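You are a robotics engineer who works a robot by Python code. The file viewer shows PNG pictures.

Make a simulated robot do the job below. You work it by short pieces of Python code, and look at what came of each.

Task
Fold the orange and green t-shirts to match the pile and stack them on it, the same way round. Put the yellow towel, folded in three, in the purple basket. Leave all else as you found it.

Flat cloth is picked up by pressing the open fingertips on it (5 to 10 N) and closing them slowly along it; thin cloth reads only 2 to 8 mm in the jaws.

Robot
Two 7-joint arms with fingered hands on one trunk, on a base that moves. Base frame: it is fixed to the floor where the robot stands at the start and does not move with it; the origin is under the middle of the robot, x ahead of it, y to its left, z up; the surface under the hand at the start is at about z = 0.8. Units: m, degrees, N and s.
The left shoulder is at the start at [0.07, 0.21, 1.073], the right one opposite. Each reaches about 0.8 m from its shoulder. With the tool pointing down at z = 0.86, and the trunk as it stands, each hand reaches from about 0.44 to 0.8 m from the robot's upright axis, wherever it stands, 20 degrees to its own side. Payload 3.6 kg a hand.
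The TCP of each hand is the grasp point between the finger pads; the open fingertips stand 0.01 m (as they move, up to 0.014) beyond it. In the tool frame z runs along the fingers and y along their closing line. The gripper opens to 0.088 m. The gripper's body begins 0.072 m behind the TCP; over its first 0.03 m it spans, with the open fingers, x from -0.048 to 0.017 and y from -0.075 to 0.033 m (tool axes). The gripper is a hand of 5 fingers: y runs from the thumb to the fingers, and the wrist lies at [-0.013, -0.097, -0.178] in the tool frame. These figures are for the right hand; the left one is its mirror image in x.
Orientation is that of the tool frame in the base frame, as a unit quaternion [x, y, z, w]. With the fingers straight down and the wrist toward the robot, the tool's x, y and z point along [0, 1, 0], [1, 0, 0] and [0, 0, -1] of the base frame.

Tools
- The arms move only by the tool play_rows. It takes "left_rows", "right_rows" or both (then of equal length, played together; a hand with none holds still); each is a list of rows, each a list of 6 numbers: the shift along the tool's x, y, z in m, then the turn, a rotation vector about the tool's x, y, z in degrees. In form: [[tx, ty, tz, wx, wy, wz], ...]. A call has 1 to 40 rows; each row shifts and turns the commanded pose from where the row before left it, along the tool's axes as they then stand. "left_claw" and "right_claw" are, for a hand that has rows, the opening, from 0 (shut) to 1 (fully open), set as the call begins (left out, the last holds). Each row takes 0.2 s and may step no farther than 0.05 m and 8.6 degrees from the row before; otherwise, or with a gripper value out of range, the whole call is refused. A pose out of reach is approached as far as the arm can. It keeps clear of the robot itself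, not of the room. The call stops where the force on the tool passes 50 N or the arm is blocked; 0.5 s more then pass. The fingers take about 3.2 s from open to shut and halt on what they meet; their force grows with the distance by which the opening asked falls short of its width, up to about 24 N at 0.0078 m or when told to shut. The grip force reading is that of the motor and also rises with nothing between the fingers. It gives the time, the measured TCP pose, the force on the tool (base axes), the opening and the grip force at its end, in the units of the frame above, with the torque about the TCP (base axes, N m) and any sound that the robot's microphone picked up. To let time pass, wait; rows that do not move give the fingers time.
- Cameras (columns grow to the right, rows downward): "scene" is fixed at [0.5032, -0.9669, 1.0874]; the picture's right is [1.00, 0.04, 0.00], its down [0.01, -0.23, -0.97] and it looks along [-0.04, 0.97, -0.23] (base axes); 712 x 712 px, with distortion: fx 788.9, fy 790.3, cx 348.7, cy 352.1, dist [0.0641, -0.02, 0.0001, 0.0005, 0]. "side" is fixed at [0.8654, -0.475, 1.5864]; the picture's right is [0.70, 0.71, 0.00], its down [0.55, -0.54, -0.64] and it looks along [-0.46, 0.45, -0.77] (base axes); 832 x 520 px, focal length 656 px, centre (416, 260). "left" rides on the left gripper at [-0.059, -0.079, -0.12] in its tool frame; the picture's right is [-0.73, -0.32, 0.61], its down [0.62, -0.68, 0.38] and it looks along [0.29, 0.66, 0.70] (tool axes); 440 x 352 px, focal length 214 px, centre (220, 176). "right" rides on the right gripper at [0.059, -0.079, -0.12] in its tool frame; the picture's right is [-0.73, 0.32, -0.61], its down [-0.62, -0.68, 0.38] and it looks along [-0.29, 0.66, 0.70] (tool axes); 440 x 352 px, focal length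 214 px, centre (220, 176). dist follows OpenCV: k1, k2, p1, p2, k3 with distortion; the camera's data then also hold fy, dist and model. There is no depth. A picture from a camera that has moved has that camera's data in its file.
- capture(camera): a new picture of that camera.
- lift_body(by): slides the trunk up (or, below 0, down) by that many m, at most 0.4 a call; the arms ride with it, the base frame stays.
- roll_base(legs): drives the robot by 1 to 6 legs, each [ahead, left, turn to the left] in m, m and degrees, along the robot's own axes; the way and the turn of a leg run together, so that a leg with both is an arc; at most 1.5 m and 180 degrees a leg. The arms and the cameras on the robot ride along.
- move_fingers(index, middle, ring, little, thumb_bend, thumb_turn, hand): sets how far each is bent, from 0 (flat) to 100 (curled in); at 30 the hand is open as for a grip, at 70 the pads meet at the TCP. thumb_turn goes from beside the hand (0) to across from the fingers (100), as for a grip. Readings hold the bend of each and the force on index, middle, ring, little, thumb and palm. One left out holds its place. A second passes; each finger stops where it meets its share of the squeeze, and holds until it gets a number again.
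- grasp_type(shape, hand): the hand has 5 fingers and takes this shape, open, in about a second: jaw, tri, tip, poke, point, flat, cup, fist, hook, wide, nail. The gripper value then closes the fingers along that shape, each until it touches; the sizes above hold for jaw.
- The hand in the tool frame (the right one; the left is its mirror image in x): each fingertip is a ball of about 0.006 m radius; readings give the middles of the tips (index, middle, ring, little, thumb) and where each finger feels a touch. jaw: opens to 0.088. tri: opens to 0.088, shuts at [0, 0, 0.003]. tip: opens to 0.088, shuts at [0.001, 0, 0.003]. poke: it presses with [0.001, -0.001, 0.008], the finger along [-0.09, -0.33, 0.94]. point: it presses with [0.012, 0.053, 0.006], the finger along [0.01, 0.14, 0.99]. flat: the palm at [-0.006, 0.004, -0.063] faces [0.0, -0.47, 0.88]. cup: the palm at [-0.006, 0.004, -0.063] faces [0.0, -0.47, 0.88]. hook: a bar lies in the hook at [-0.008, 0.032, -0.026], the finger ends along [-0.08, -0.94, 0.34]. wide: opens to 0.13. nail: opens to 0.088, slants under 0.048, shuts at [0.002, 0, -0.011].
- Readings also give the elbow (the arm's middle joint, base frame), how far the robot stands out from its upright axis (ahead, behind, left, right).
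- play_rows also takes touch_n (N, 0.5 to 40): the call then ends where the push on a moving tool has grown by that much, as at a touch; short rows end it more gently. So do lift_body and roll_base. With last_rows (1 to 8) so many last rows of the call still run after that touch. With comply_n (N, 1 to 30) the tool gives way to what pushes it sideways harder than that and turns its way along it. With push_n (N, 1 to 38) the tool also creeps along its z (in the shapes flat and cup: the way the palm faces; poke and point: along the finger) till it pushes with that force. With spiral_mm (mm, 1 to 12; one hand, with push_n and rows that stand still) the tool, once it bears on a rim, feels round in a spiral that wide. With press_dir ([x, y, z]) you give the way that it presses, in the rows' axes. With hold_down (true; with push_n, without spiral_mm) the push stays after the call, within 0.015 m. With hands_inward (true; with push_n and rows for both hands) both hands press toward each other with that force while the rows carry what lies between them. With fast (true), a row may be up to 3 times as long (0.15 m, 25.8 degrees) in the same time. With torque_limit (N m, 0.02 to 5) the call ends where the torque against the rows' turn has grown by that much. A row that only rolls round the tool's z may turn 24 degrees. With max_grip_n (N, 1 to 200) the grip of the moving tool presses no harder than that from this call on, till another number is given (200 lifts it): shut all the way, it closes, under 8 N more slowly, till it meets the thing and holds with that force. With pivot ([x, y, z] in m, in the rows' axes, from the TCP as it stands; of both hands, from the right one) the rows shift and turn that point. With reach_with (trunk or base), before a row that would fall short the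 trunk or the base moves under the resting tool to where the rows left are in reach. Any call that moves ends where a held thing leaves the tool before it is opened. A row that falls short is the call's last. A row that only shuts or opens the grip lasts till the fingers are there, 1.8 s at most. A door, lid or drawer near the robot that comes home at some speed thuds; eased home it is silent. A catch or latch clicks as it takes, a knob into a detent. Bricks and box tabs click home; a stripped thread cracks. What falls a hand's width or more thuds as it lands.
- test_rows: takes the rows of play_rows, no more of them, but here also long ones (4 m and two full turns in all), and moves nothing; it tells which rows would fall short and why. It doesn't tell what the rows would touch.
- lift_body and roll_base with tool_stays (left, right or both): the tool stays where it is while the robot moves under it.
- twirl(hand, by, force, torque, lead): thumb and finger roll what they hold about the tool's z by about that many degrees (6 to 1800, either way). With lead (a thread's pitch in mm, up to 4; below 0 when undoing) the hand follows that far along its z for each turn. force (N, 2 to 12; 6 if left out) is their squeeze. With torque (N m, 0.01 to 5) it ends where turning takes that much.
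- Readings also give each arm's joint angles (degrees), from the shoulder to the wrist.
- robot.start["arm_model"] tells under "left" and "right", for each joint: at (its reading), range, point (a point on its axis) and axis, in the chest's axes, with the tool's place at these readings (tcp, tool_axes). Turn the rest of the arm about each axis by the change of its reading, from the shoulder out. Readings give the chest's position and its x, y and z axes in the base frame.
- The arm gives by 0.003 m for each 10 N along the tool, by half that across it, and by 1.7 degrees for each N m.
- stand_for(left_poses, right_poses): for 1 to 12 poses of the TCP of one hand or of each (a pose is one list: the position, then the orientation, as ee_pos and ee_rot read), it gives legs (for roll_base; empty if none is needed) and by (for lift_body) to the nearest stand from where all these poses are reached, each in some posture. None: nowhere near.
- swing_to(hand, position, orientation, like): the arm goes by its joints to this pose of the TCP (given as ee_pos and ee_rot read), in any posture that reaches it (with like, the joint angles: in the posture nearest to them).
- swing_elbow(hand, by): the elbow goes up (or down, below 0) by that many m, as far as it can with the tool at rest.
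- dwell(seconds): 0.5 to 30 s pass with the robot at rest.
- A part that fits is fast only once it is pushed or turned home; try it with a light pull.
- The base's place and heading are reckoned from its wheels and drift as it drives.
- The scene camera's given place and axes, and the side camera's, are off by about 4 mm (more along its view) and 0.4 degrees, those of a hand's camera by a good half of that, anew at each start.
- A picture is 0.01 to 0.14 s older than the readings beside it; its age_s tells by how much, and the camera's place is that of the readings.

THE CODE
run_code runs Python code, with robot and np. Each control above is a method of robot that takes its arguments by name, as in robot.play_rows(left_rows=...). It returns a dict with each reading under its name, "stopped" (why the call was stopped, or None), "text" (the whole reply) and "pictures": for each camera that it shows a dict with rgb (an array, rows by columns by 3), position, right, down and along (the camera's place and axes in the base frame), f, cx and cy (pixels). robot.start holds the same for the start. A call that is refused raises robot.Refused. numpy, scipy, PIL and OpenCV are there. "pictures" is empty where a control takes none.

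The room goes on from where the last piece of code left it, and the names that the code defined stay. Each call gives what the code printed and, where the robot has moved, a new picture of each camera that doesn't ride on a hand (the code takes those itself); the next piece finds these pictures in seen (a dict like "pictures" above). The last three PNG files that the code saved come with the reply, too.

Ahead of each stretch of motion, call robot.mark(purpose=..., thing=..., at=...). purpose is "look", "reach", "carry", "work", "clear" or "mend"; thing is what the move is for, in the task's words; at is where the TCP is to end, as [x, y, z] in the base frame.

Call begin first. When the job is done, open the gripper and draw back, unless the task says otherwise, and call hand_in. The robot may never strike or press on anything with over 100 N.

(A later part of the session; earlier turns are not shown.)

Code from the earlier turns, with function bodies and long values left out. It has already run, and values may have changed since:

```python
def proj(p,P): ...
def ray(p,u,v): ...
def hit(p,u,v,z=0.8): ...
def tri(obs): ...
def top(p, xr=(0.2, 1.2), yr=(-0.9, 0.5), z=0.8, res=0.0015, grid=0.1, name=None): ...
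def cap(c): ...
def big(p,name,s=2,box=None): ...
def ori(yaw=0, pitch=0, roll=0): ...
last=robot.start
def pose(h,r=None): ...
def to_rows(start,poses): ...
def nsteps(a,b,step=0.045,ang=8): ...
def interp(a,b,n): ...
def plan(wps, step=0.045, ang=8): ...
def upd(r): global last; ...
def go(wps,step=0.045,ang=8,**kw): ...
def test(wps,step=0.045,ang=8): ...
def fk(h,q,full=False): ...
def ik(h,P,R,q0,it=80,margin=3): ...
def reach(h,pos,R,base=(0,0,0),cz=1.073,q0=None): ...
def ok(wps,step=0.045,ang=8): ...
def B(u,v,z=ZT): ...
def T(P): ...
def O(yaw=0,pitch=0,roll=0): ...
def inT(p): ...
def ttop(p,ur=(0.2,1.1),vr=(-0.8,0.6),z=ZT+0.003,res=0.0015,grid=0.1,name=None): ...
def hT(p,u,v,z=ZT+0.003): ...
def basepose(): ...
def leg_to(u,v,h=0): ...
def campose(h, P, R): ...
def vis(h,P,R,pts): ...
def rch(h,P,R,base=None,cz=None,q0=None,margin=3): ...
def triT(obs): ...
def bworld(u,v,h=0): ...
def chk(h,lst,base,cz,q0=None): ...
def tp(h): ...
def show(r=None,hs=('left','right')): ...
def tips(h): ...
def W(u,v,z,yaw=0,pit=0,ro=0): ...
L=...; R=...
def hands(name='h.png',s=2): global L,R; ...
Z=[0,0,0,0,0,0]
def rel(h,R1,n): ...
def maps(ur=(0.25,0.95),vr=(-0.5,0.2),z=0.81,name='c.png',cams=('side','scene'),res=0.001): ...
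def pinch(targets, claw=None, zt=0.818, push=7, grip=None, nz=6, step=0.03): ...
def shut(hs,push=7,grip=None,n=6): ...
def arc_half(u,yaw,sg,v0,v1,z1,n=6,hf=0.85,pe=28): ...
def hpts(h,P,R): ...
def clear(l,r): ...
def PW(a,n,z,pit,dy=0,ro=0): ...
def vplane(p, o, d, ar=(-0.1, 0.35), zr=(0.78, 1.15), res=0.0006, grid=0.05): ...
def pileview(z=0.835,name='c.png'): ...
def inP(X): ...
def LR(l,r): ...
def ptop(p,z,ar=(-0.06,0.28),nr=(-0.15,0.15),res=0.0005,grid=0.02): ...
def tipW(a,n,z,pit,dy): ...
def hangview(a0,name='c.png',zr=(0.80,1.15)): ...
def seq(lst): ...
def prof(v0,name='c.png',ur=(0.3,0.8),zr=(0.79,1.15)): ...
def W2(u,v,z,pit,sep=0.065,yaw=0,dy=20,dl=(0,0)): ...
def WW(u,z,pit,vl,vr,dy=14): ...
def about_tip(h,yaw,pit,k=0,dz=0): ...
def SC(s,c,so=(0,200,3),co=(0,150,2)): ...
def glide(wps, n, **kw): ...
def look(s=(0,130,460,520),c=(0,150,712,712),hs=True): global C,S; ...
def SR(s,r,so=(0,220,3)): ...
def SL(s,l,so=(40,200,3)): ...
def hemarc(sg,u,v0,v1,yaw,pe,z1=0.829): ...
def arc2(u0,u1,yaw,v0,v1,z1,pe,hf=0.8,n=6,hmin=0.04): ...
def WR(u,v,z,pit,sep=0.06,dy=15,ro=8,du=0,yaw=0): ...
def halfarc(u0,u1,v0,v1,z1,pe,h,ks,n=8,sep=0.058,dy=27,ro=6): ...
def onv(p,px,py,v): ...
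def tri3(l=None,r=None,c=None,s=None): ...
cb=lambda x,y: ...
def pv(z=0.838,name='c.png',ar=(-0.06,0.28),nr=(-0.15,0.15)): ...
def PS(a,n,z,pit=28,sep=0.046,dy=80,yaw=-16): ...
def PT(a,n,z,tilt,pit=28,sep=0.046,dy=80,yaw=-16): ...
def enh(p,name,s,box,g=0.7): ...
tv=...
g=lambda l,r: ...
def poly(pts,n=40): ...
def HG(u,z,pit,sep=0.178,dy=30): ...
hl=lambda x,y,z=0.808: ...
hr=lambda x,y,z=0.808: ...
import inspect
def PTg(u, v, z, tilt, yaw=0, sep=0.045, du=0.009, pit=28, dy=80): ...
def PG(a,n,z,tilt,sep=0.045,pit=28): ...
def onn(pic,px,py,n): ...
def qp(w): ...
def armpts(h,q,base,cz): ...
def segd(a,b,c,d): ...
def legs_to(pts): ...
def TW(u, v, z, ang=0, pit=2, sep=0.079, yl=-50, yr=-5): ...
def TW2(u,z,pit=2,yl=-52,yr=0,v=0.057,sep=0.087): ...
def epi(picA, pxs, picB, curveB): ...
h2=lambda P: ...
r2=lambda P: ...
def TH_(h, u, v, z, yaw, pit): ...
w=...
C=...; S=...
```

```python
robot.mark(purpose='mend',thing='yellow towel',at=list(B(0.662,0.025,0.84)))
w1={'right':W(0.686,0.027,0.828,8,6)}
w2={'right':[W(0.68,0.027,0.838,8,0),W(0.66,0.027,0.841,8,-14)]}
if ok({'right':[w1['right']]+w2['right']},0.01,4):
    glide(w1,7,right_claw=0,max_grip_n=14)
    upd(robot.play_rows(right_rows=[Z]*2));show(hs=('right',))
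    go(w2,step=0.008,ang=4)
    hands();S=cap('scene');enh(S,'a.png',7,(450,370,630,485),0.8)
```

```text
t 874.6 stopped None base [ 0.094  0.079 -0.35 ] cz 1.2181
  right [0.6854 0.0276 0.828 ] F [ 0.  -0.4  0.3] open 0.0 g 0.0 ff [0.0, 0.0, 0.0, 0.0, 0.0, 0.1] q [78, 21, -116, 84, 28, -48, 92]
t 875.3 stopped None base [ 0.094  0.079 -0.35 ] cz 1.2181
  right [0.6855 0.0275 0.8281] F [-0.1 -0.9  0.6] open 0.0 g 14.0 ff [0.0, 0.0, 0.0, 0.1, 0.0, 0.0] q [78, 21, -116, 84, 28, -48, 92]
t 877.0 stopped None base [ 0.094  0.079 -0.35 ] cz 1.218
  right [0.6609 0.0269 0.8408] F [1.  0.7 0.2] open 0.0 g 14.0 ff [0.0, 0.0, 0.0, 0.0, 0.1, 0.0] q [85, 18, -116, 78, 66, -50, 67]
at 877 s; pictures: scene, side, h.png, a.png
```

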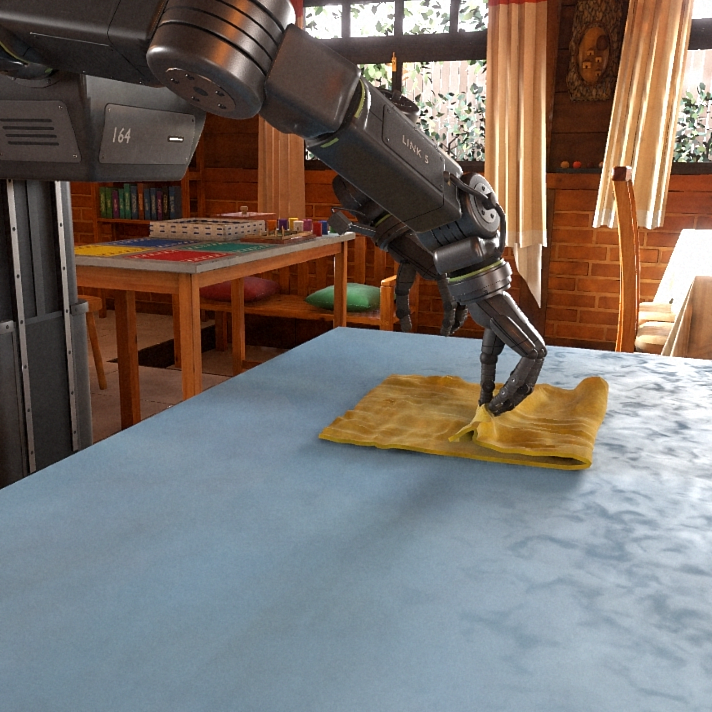

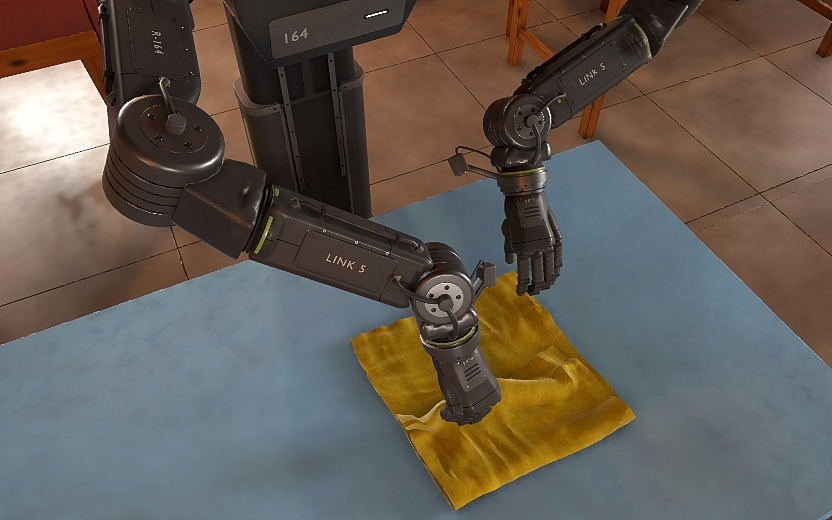

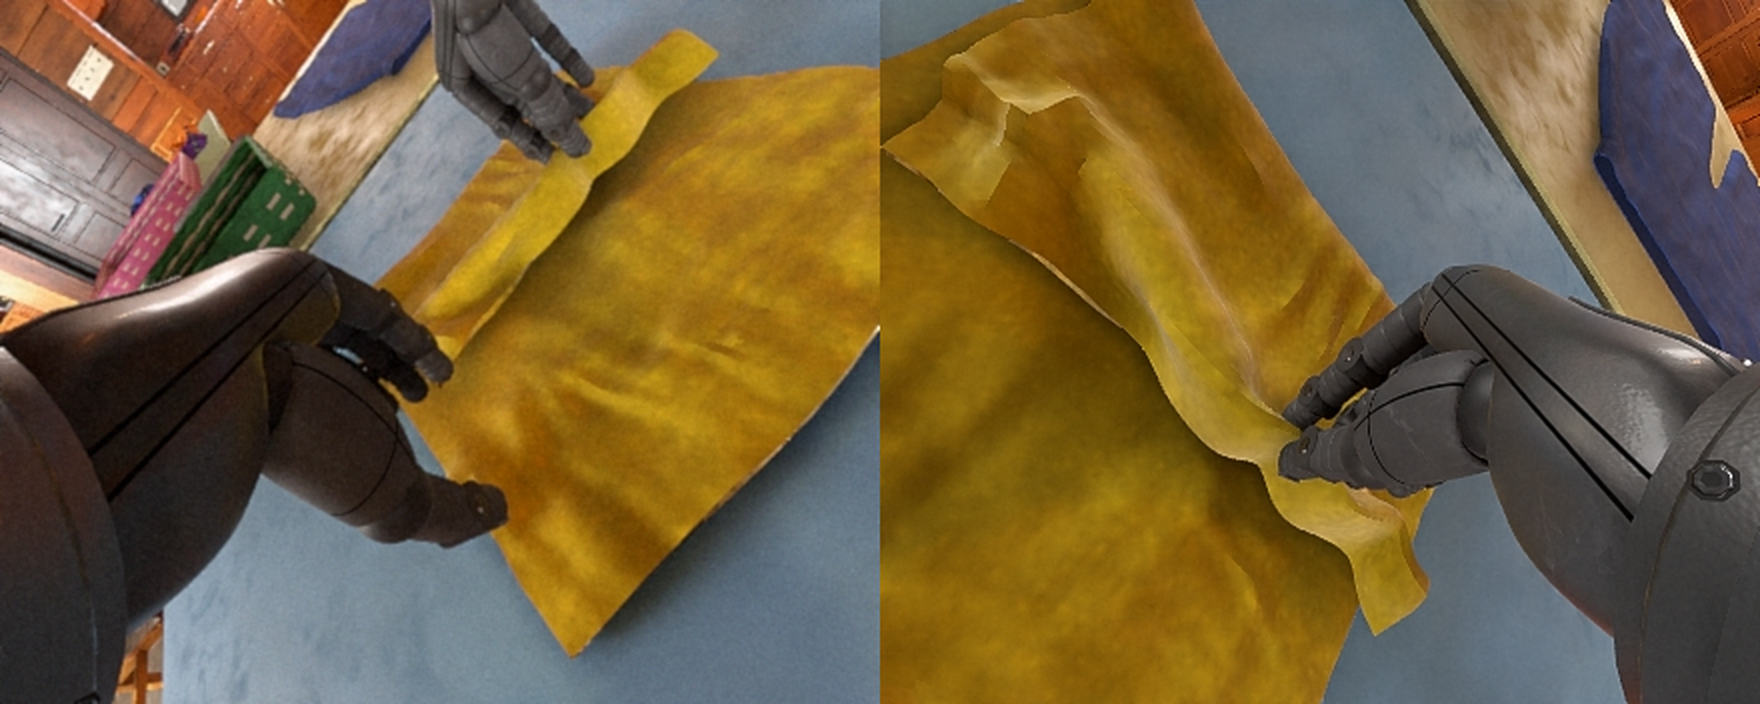

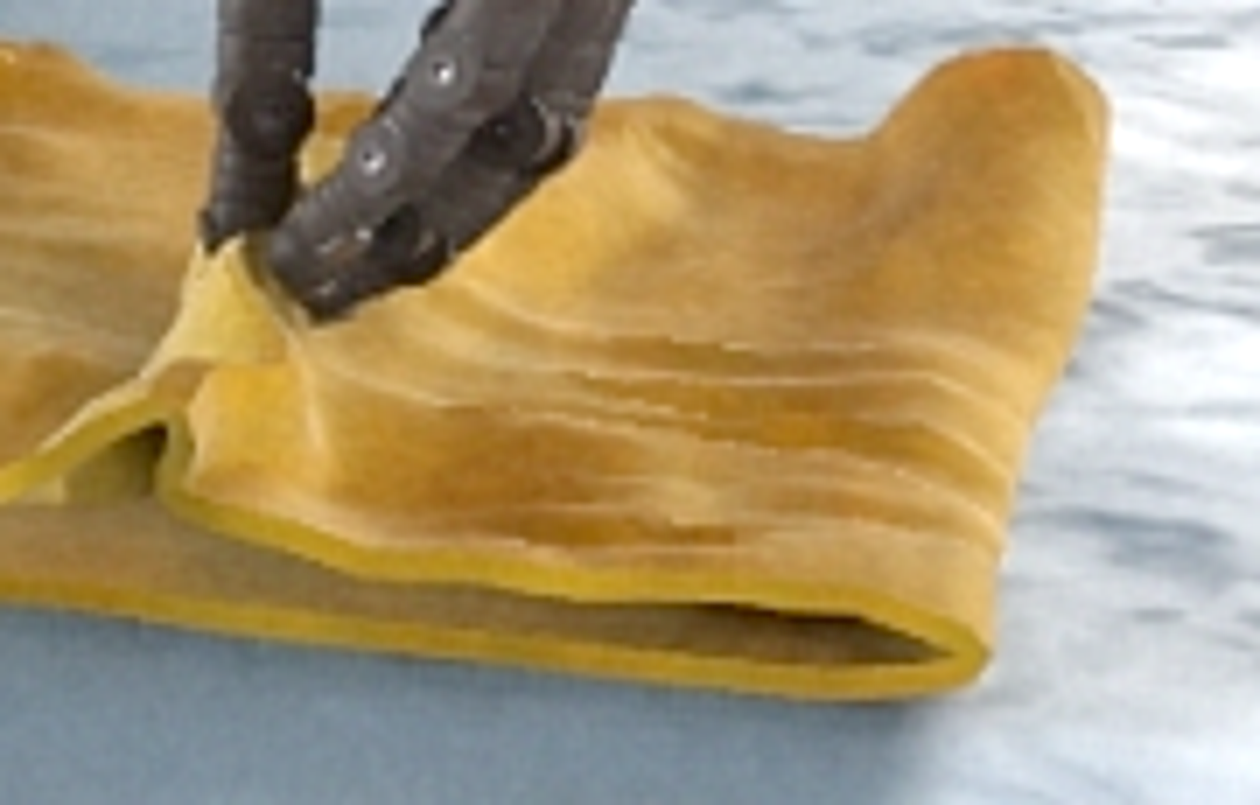

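```python
glide({'right':W(0.676,0.027,0.83,8,-12)},4)
robot.mark(purpose='reach',thing='yellow towel',at=list(B(0.53,-0.035,0.813)))
glide({'right':W(0.674,0.027,0.845,8,-10)},4,right_claw=0.55)
go({'right':[W(0.63,0.005,0.875,10,-4),W(0.55,-0.03,0.88,12,2)]},step=0.03)
hands();S=cap('scene');C=cap('side');enh(S,'a.png',4,(310,340,630,485),0.8)
tv((0.44,0.82),(-0.1,0.28),0.811,0.0007,[C,L,R],'c.png',0.05)
```

```text
t 878.5 stopped None base [ 0.094  0.079 -0.35 ] cz 1.218
  right [0.6754 0.027  0.8306] F [-0.6  0.9  1. ] open 0.0 g 13.9 ff [0.0, 0.0, 0.0, 0.1, 0.0, 0.0] q [83, 17, -116, 74, 65, -47, 66]
t 879.9 stopped None base [ 0.094  0.079 -0.35 ] cz 1.2187
  right [0.6737 0.0267 0.844 ] F [ 0.5  0.5 -0.5] open 0.0488 g 0.1 ff [0.1, 0.1, 0.1, 0.0, 0.0, 0.0] q [85, 18, -117, 78, 62, -48, 71]
t 881.5 stopped None base [ 0.094  0.079 -0.35 ] cz 1.2184
  right [ 0.5505 -0.0306  0.8798] F [-0.1 -0.3  0.1] open 0.0488 g 0.2 ff [0.0, 0.0, 0.1, 0.1, 0.0, 0.0] q [88, 42, -121, 123, 24, -60, 96]
at 882 s; pictures: scene, side, h.png, a.png, c.png
```

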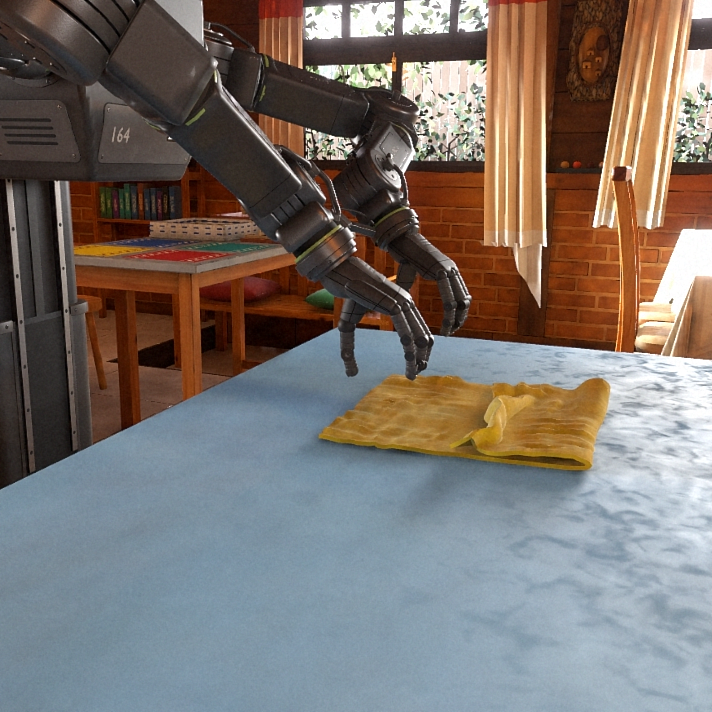

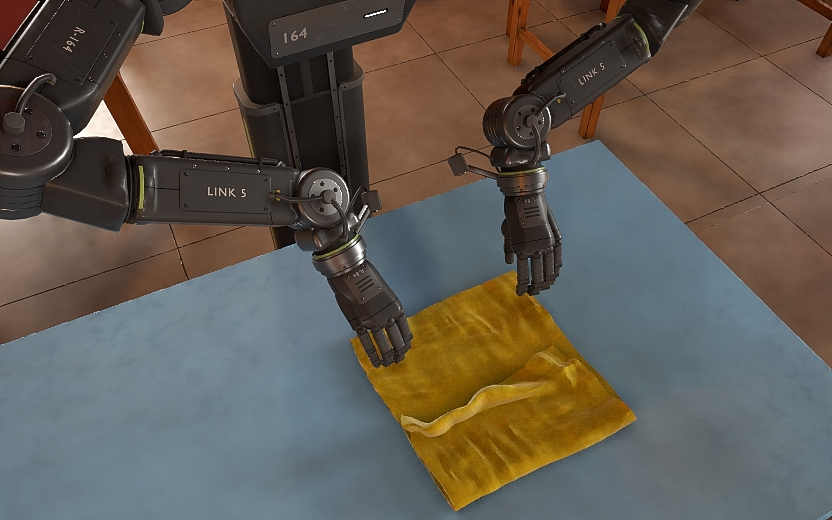

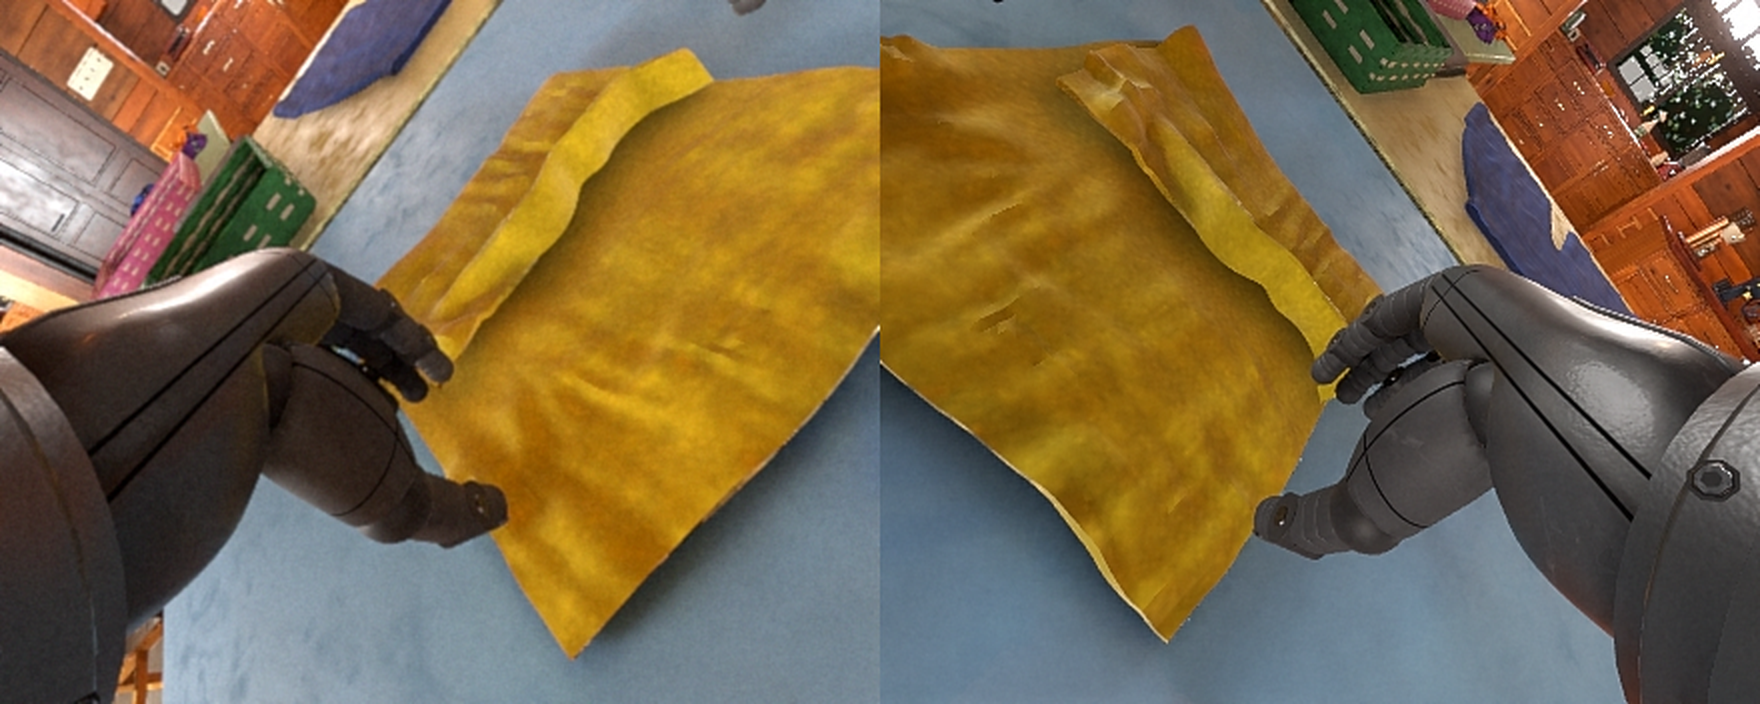

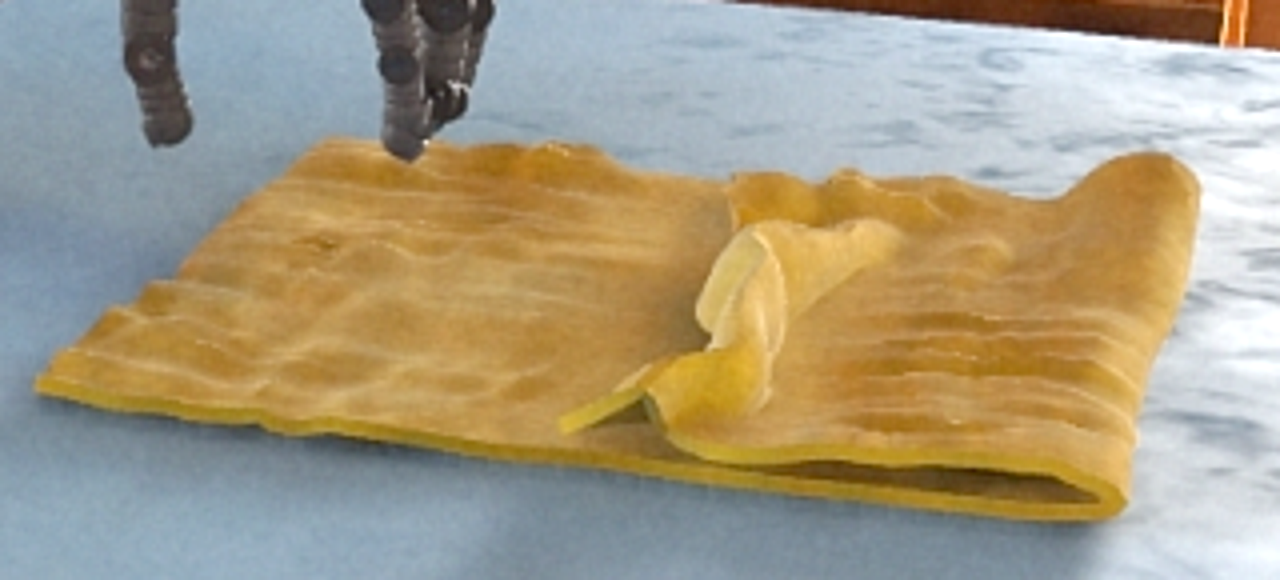

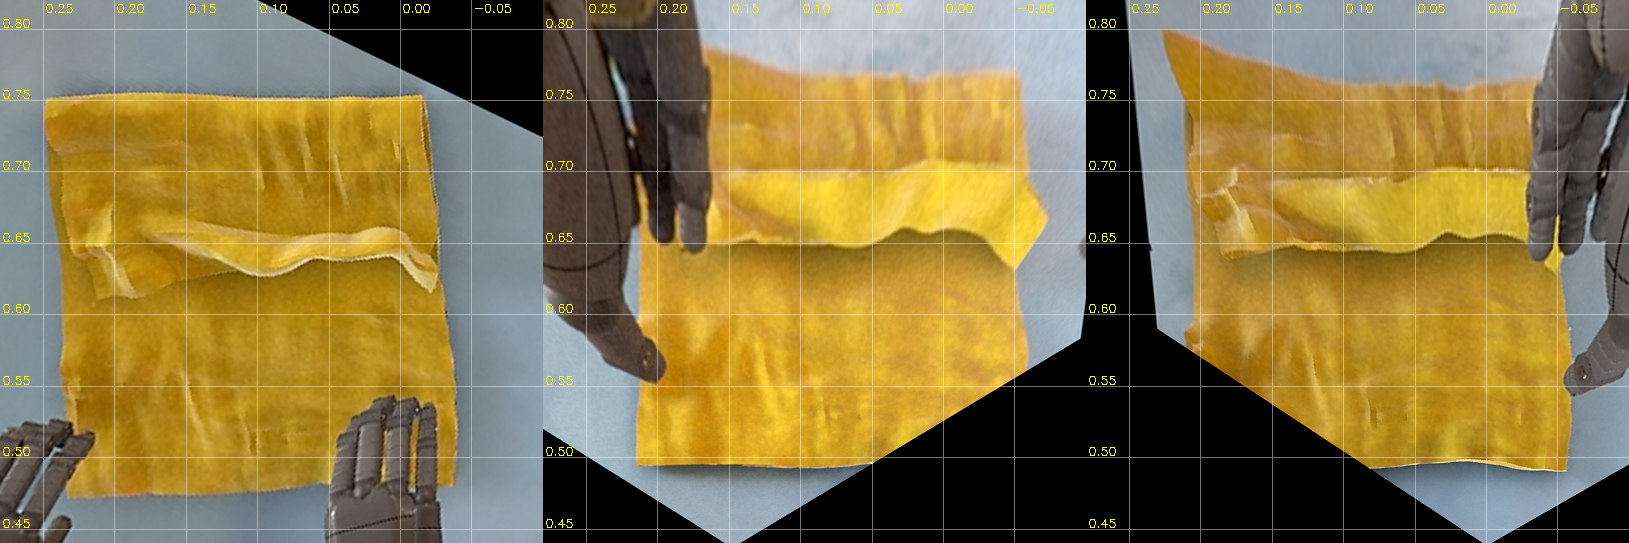

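```python
w={'left':[W(0.516,0.176,0.84,-10,5),W(0.516,0.176,0.817,-10,5)],'right':[W(0.514,-0.02,0.84,10,5),W(0.514,-0.02,0.817,10,5)]}
if ok(w,0.015):
    go(w,step=0.015,left_claw=0.5,right_claw=0.5)
    upd(robot.play_rows(left_rows=[Z]*6,right_rows=[Z]*6,push_n=9));show()
    print(np.round(tips('left'),3),np.round(tips('right'),3))
    hands('a.png')
    shut(['left','right'],push=9,grip=20,n=8)
    hands()
```

```text
t 883.7 stopped None base [ 0.094  0.079 -0.35 ] cz 1.2186
  left [0.5159 0.1758 0.8164] F [-0.1 -1.  -0.8] open 0.0442 g 0.0 ff [0.0, 0.0, 0.0, 0.0, 0.1, 0.1] q [63, 43, -109, 121, 7, -68, 95]
  right [ 0.5136 -0.0211  0.8172] F [-0.1 -1.1  0.6] open 0.044 g 0.0 ff [0.0, 0.0, 0.0, 0.0, 0.0, 0.1] q [75, 38, -124, 121, 8, -68, 106]
t 885.3 stopped None base [ 0.094  0.079 -0.35 ] cz 1.2186
  left [0.517  0.1754 0.812 ] F [-0.2 -0.5  8.3] open 0.044 g 0.1 ff [0.0, 0.1, 0.1, 0.1, 7.6, 0.0] q [63, 42, -109, 120, 7, -67, 95]
  right [ 0.5139 -0.02    0.8123] F [-0.7 -1.5 10. ] open 0.044 g 0.0 ff [0.0, 0.0, 0.0, 0.0, 8.9, 0.0] q [74, 38, -123, 120, 8, -67, 106]
[[0.544 0.165 0.811]
 [0.546 0.179 0.811]
 [0.549 0.193 0.814]
 [0.552 0.206 0.824]
 [0.489 0.181 0.808]] [[ 0.541 -0.01   0.811]
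 [ 0.543 -0.024  0.812]
 [ 0.547 -0.038  0.815]
 [ 0.549 -0.05   0.825]
 [ 0.486 -0.025  0.807]]
t 889.7 stopped None base [ 0.094  0.079 -0.35 ] cz 1.2187
  left [0.5178 0.1743 0.8115] F [-0.  -2.8  9.7] open 0.0 g 20.2 ff [0.1, 0.1, 0.0, 0.1, 0.0, 0.0] q [62, 42, -109, 120, 6, -67, 95]
  right [ 0.5143 -0.0192  0.812 ] F [-0.8  1.6  9.5] open 0.0 g 19.6 ff [0.0, 0.0, 0.0, 0.0, 0.0, 0.1] q [74, 38, -123, 120, 7, -67, 106]
at 890 s; pictures: scene, side, a.png, h.png
```

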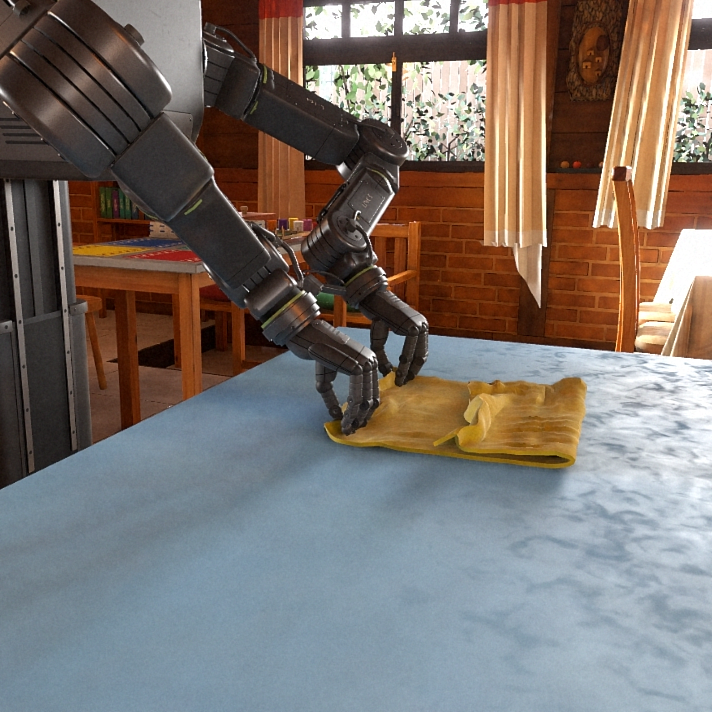

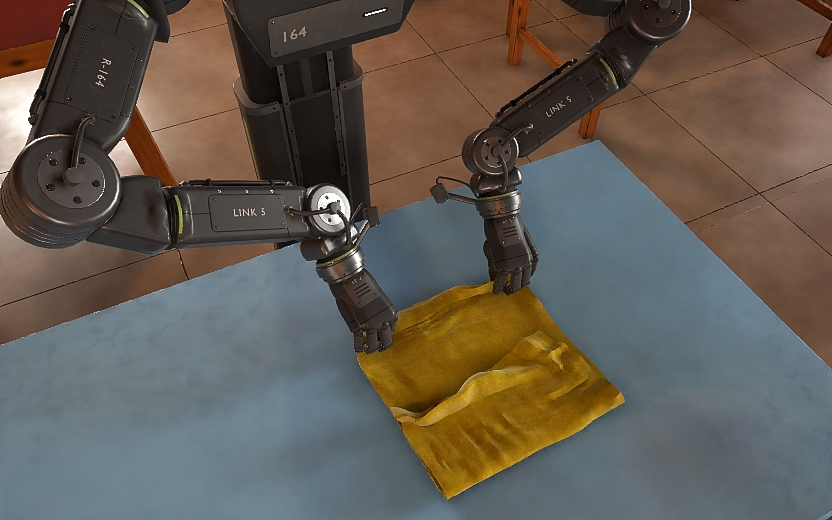

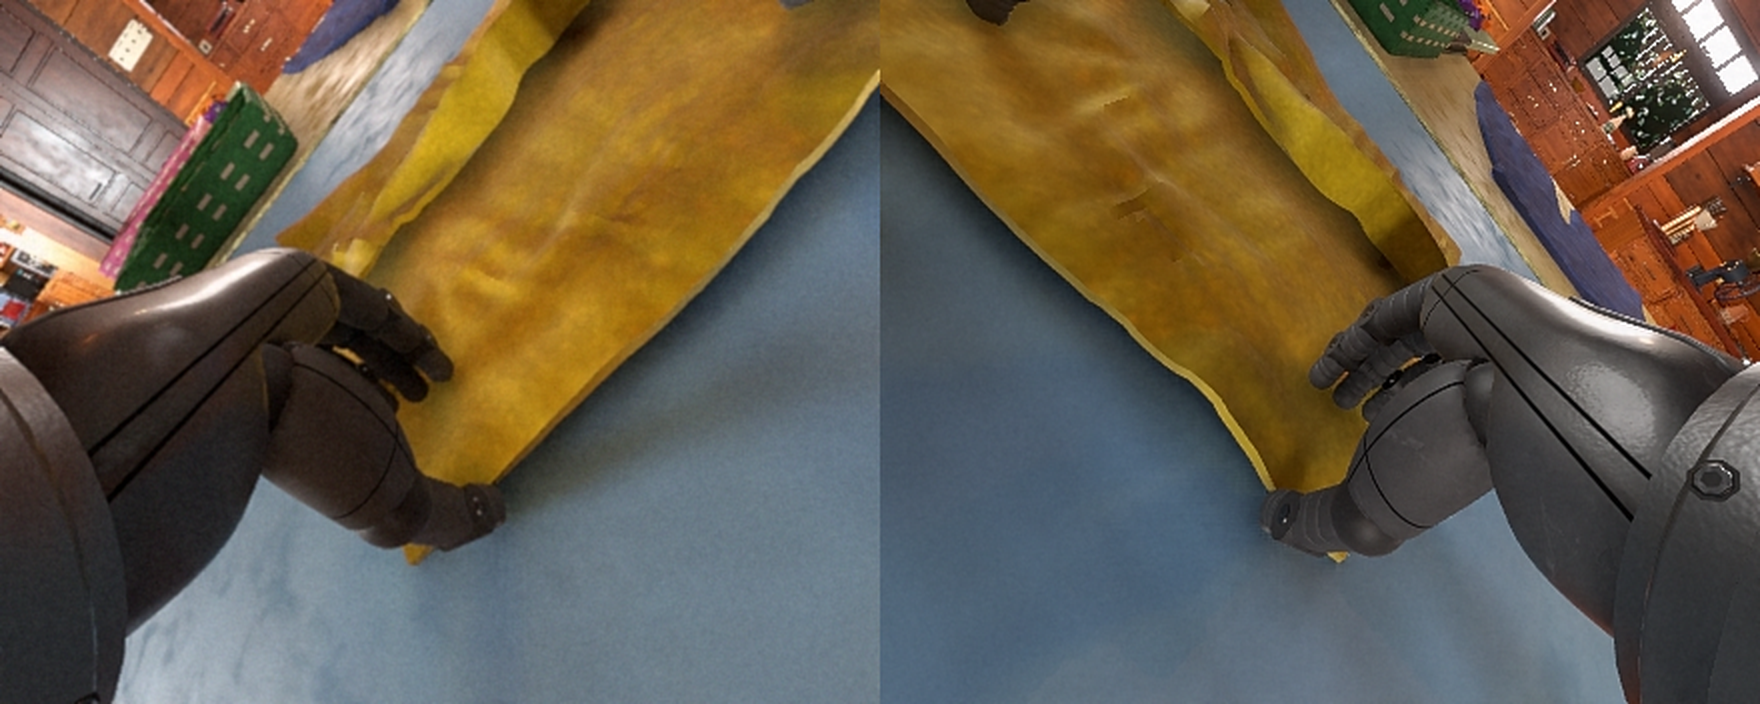

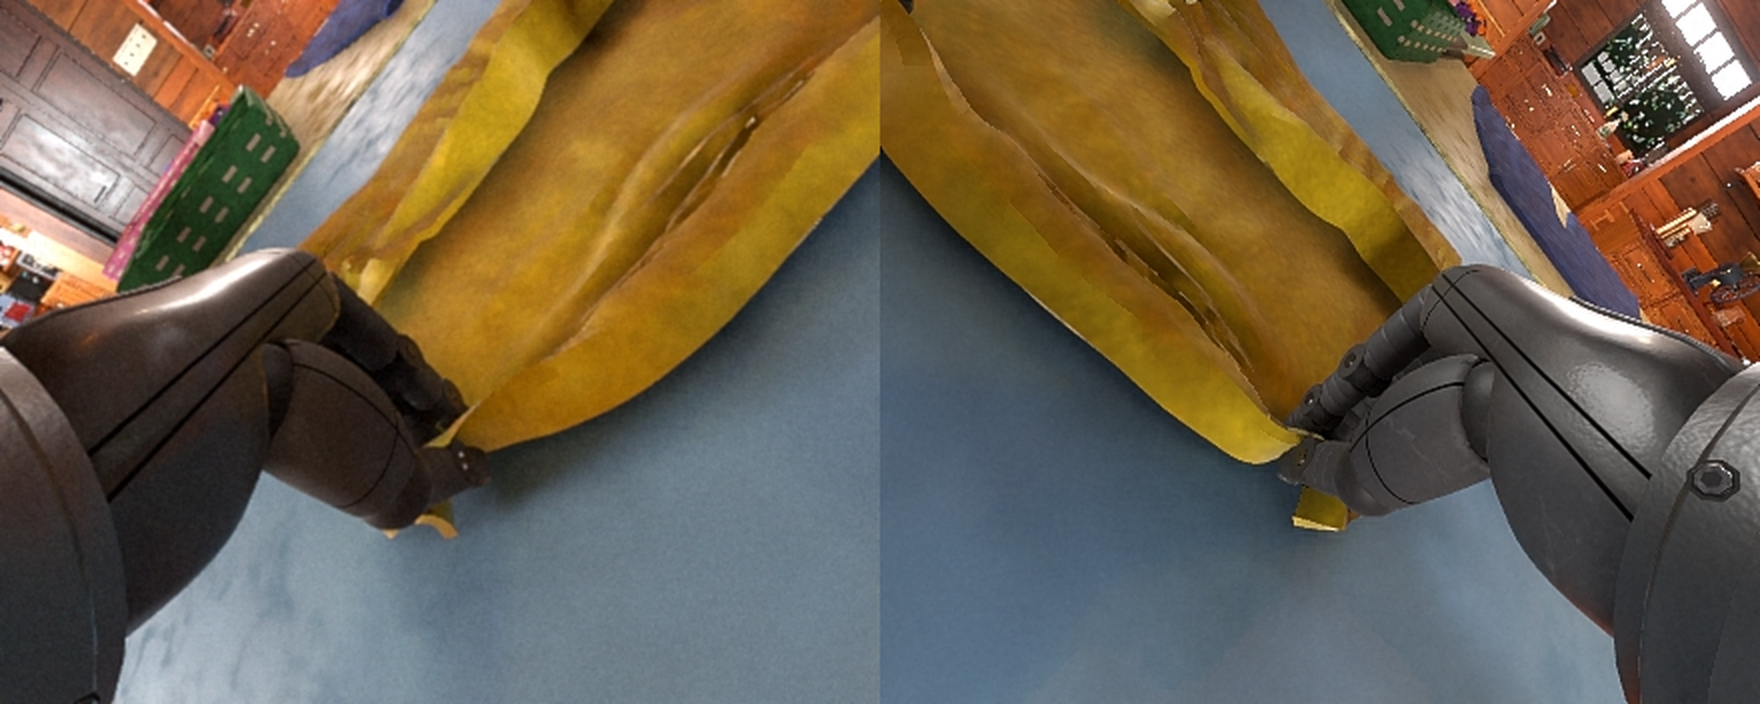

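```python
S=cap('scene');C=cap('side')
print('fold1',hT(C,447,499,0.812),hT(C,624,400,0.814),'inner',hT(C,391,408,0.818),hT(C,524,335,0.818))
def F2(u,z,pit,v,sep=0.0945,dy=10,du=0.001): return {'left':W(u+du,v+sep,z,-dy,pit),'right':W(u-du,v-sep,z,dy,pit)}
robot.mark(purpose='work',thing='yellow towel',at=list(B(0.706,0.088,0.84)))
p6=[F2(0.521,0.832,5,0.078),F2(0.548,0.872,4,0.08),F2(0.58,0.892,2,0.082),F2(0.615,0.899,0,0.084,du=0)]
p7=[F2(0.665,0.888,-4,0.086,du=-0.001),F2(0.695,0.865,-8,0.088,du=-0.002),F2(0.706,0.845,-10,0.088,du=-0.002)]
if ok(seq(p6+p7),0.012,4):
    go(seq(p6+p7[:2]),step=0.012,ang=4)
    hands();S=cap('scene');C=cap('side');enh(S,'a.png',5,(390,330,630,485),0.8)
```

```text
fold1 [ 0.7376 -0.018   0.812 ] [0.7239 0.2485 0.814 ] inner [ 0.6047 -0.0302  0.818 ] [0.5835 0.1824 0.818 ]
t 895.2 stopped None base [ 0.094  0.079 -0.35 ] cz 1.2171
  left [0.6928 0.1842 0.8616] F [-1.6 -0.   0.3] open 0.0 g 20.2 ff [0.0, 0.0, 0.0, 0.0, 0.0, 0.0] q [78, 30, -103, 81, 56, -52, 58]
  right [ 0.698  -0.0083  0.86  ] F [ 0.6 -0.1 -0.5] open 0.0 g 20.3 ff [0.0, 0.0, 0.0, 0.0, 0.0, 0.0] q [87, 22, -118, 77, 64, -44, 63]
at 895 s; pictures: scene, side, h.png, a.png
```

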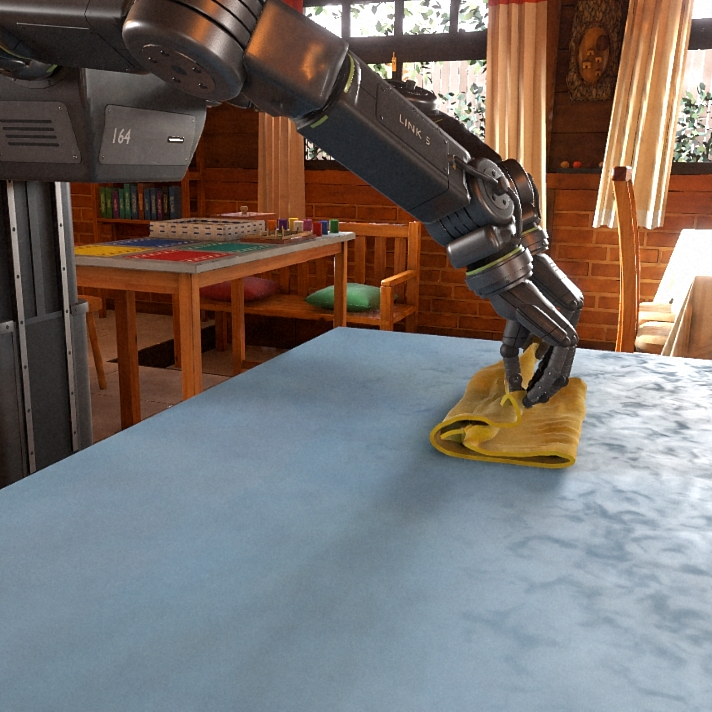

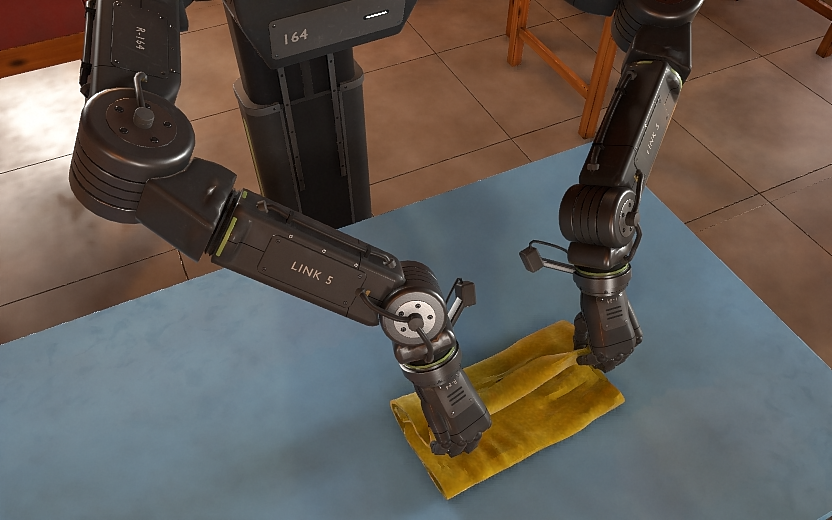

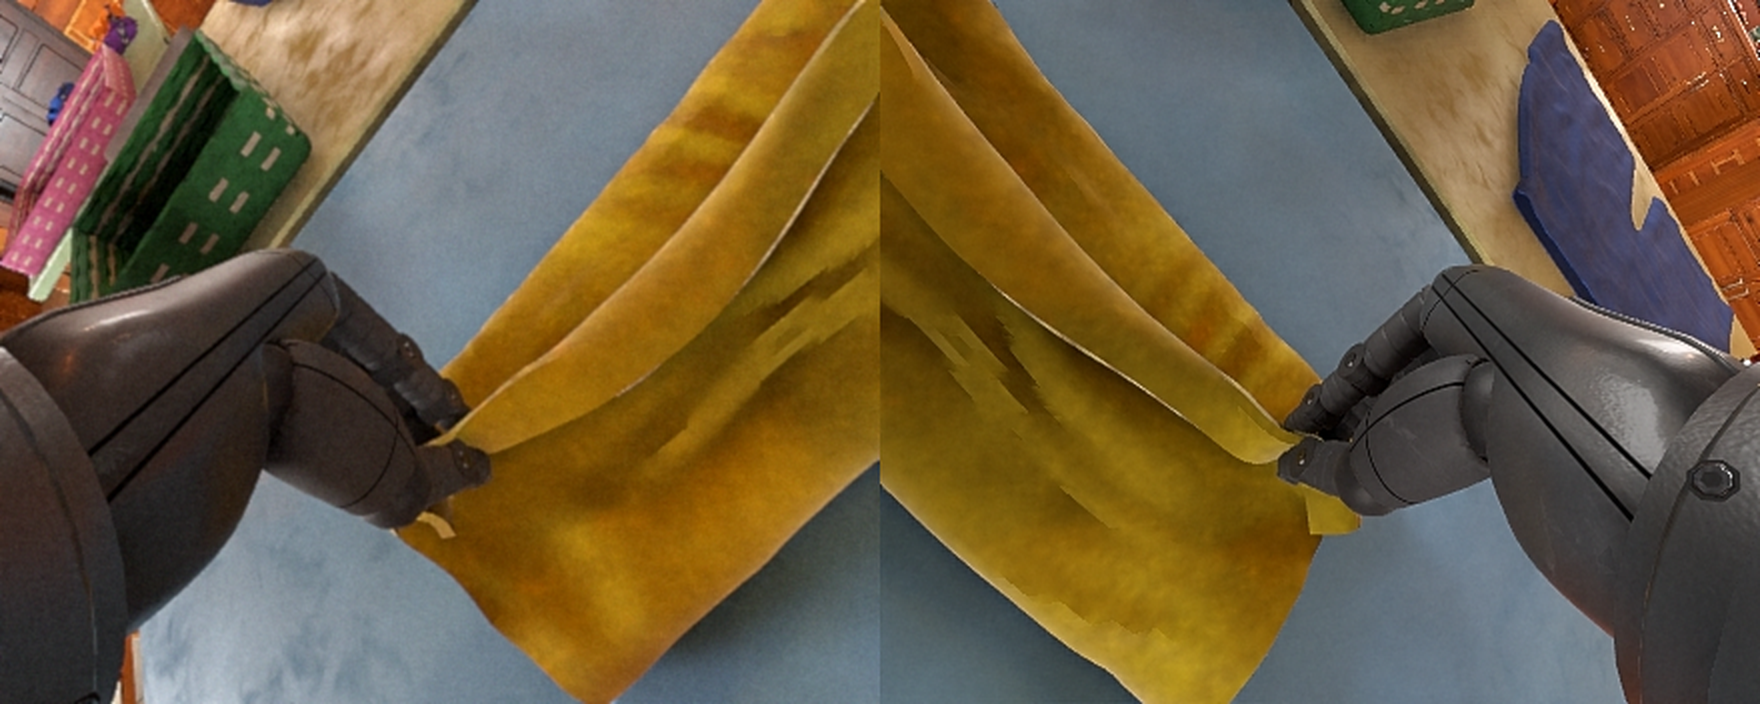

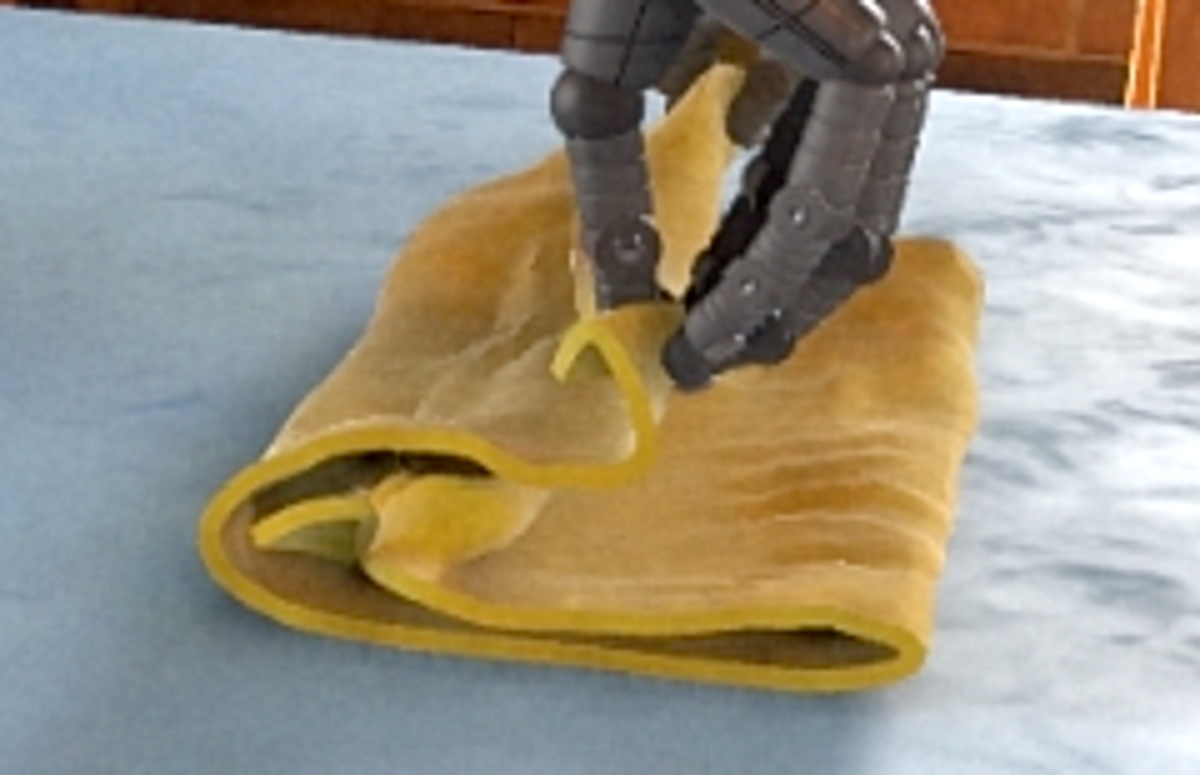

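```python
go(seq([F2(0.712,0.848,-8,0.088,du=-0.003)]),step=0.008,ang=4)
S=cap('scene');enh(S,'b.png',5,(390,330,630,485),0.8)
glide(F2(0.738,0.844,4,0.088,du=-0.003),6,left_claw=0.42,right_claw=0.42)
print(np.round(tips('left')[[0,4]],3),np.round(tips('right')[[0,4]],3))
hands();S=cap('scene');C=cap('side');enh(S,'a.png',5,(390,330,630,485),0.8)
```

```text
t 896.4 stopped None base [ 0.094  0.079 -0.35 ] cz 1.2171
  left [0.7093 0.1826 0.8471] F [-1.5  0.2  0.3] open 0.0 g 19.7 ff [0.0, 0.0, 0.1, 0.0, 0.0, 0.0] q [77, 26, -102, 74, 59, -49, 53]
  right [ 0.7148 -0.0066  0.8477] F [0.7 1.2 0.2] open 0.0 g 19.9 ff [0.1, 0.0, 0.0, 0.1, 0.1, 0.1] q [85, 19, -117, 70, 67, -42, 58]
t 898.2 stopped None base [ 0.094  0.079 -0.35 ] cz 1.2186
  left [0.7345 0.1826 0.8443] F [ 0.  -0.9  0.4] open 0.037 g 0.1 ff [0.0, 0.0, 0.0, 0.1, 0.1, 0.0] q [73, 28, -101, 75, 40, -42, 65]
  right [ 0.7412 -0.0059  0.8431] F [-0.3  0.1  0.5] open 0.037 g 0.1 ff [0.1, 0.1, 0.1, 0.1, 0.0, 0.0] q [82, 20, -117, 70, 46, -36, 74]
[[0.758 0.173 0.843]
 [0.71  0.187 0.839]] [[ 0.765  0.003  0.841]
 [ 0.715 -0.01   0.838]]
at 898 s; pictures: scene, side, b.png, h.png, a.png
```

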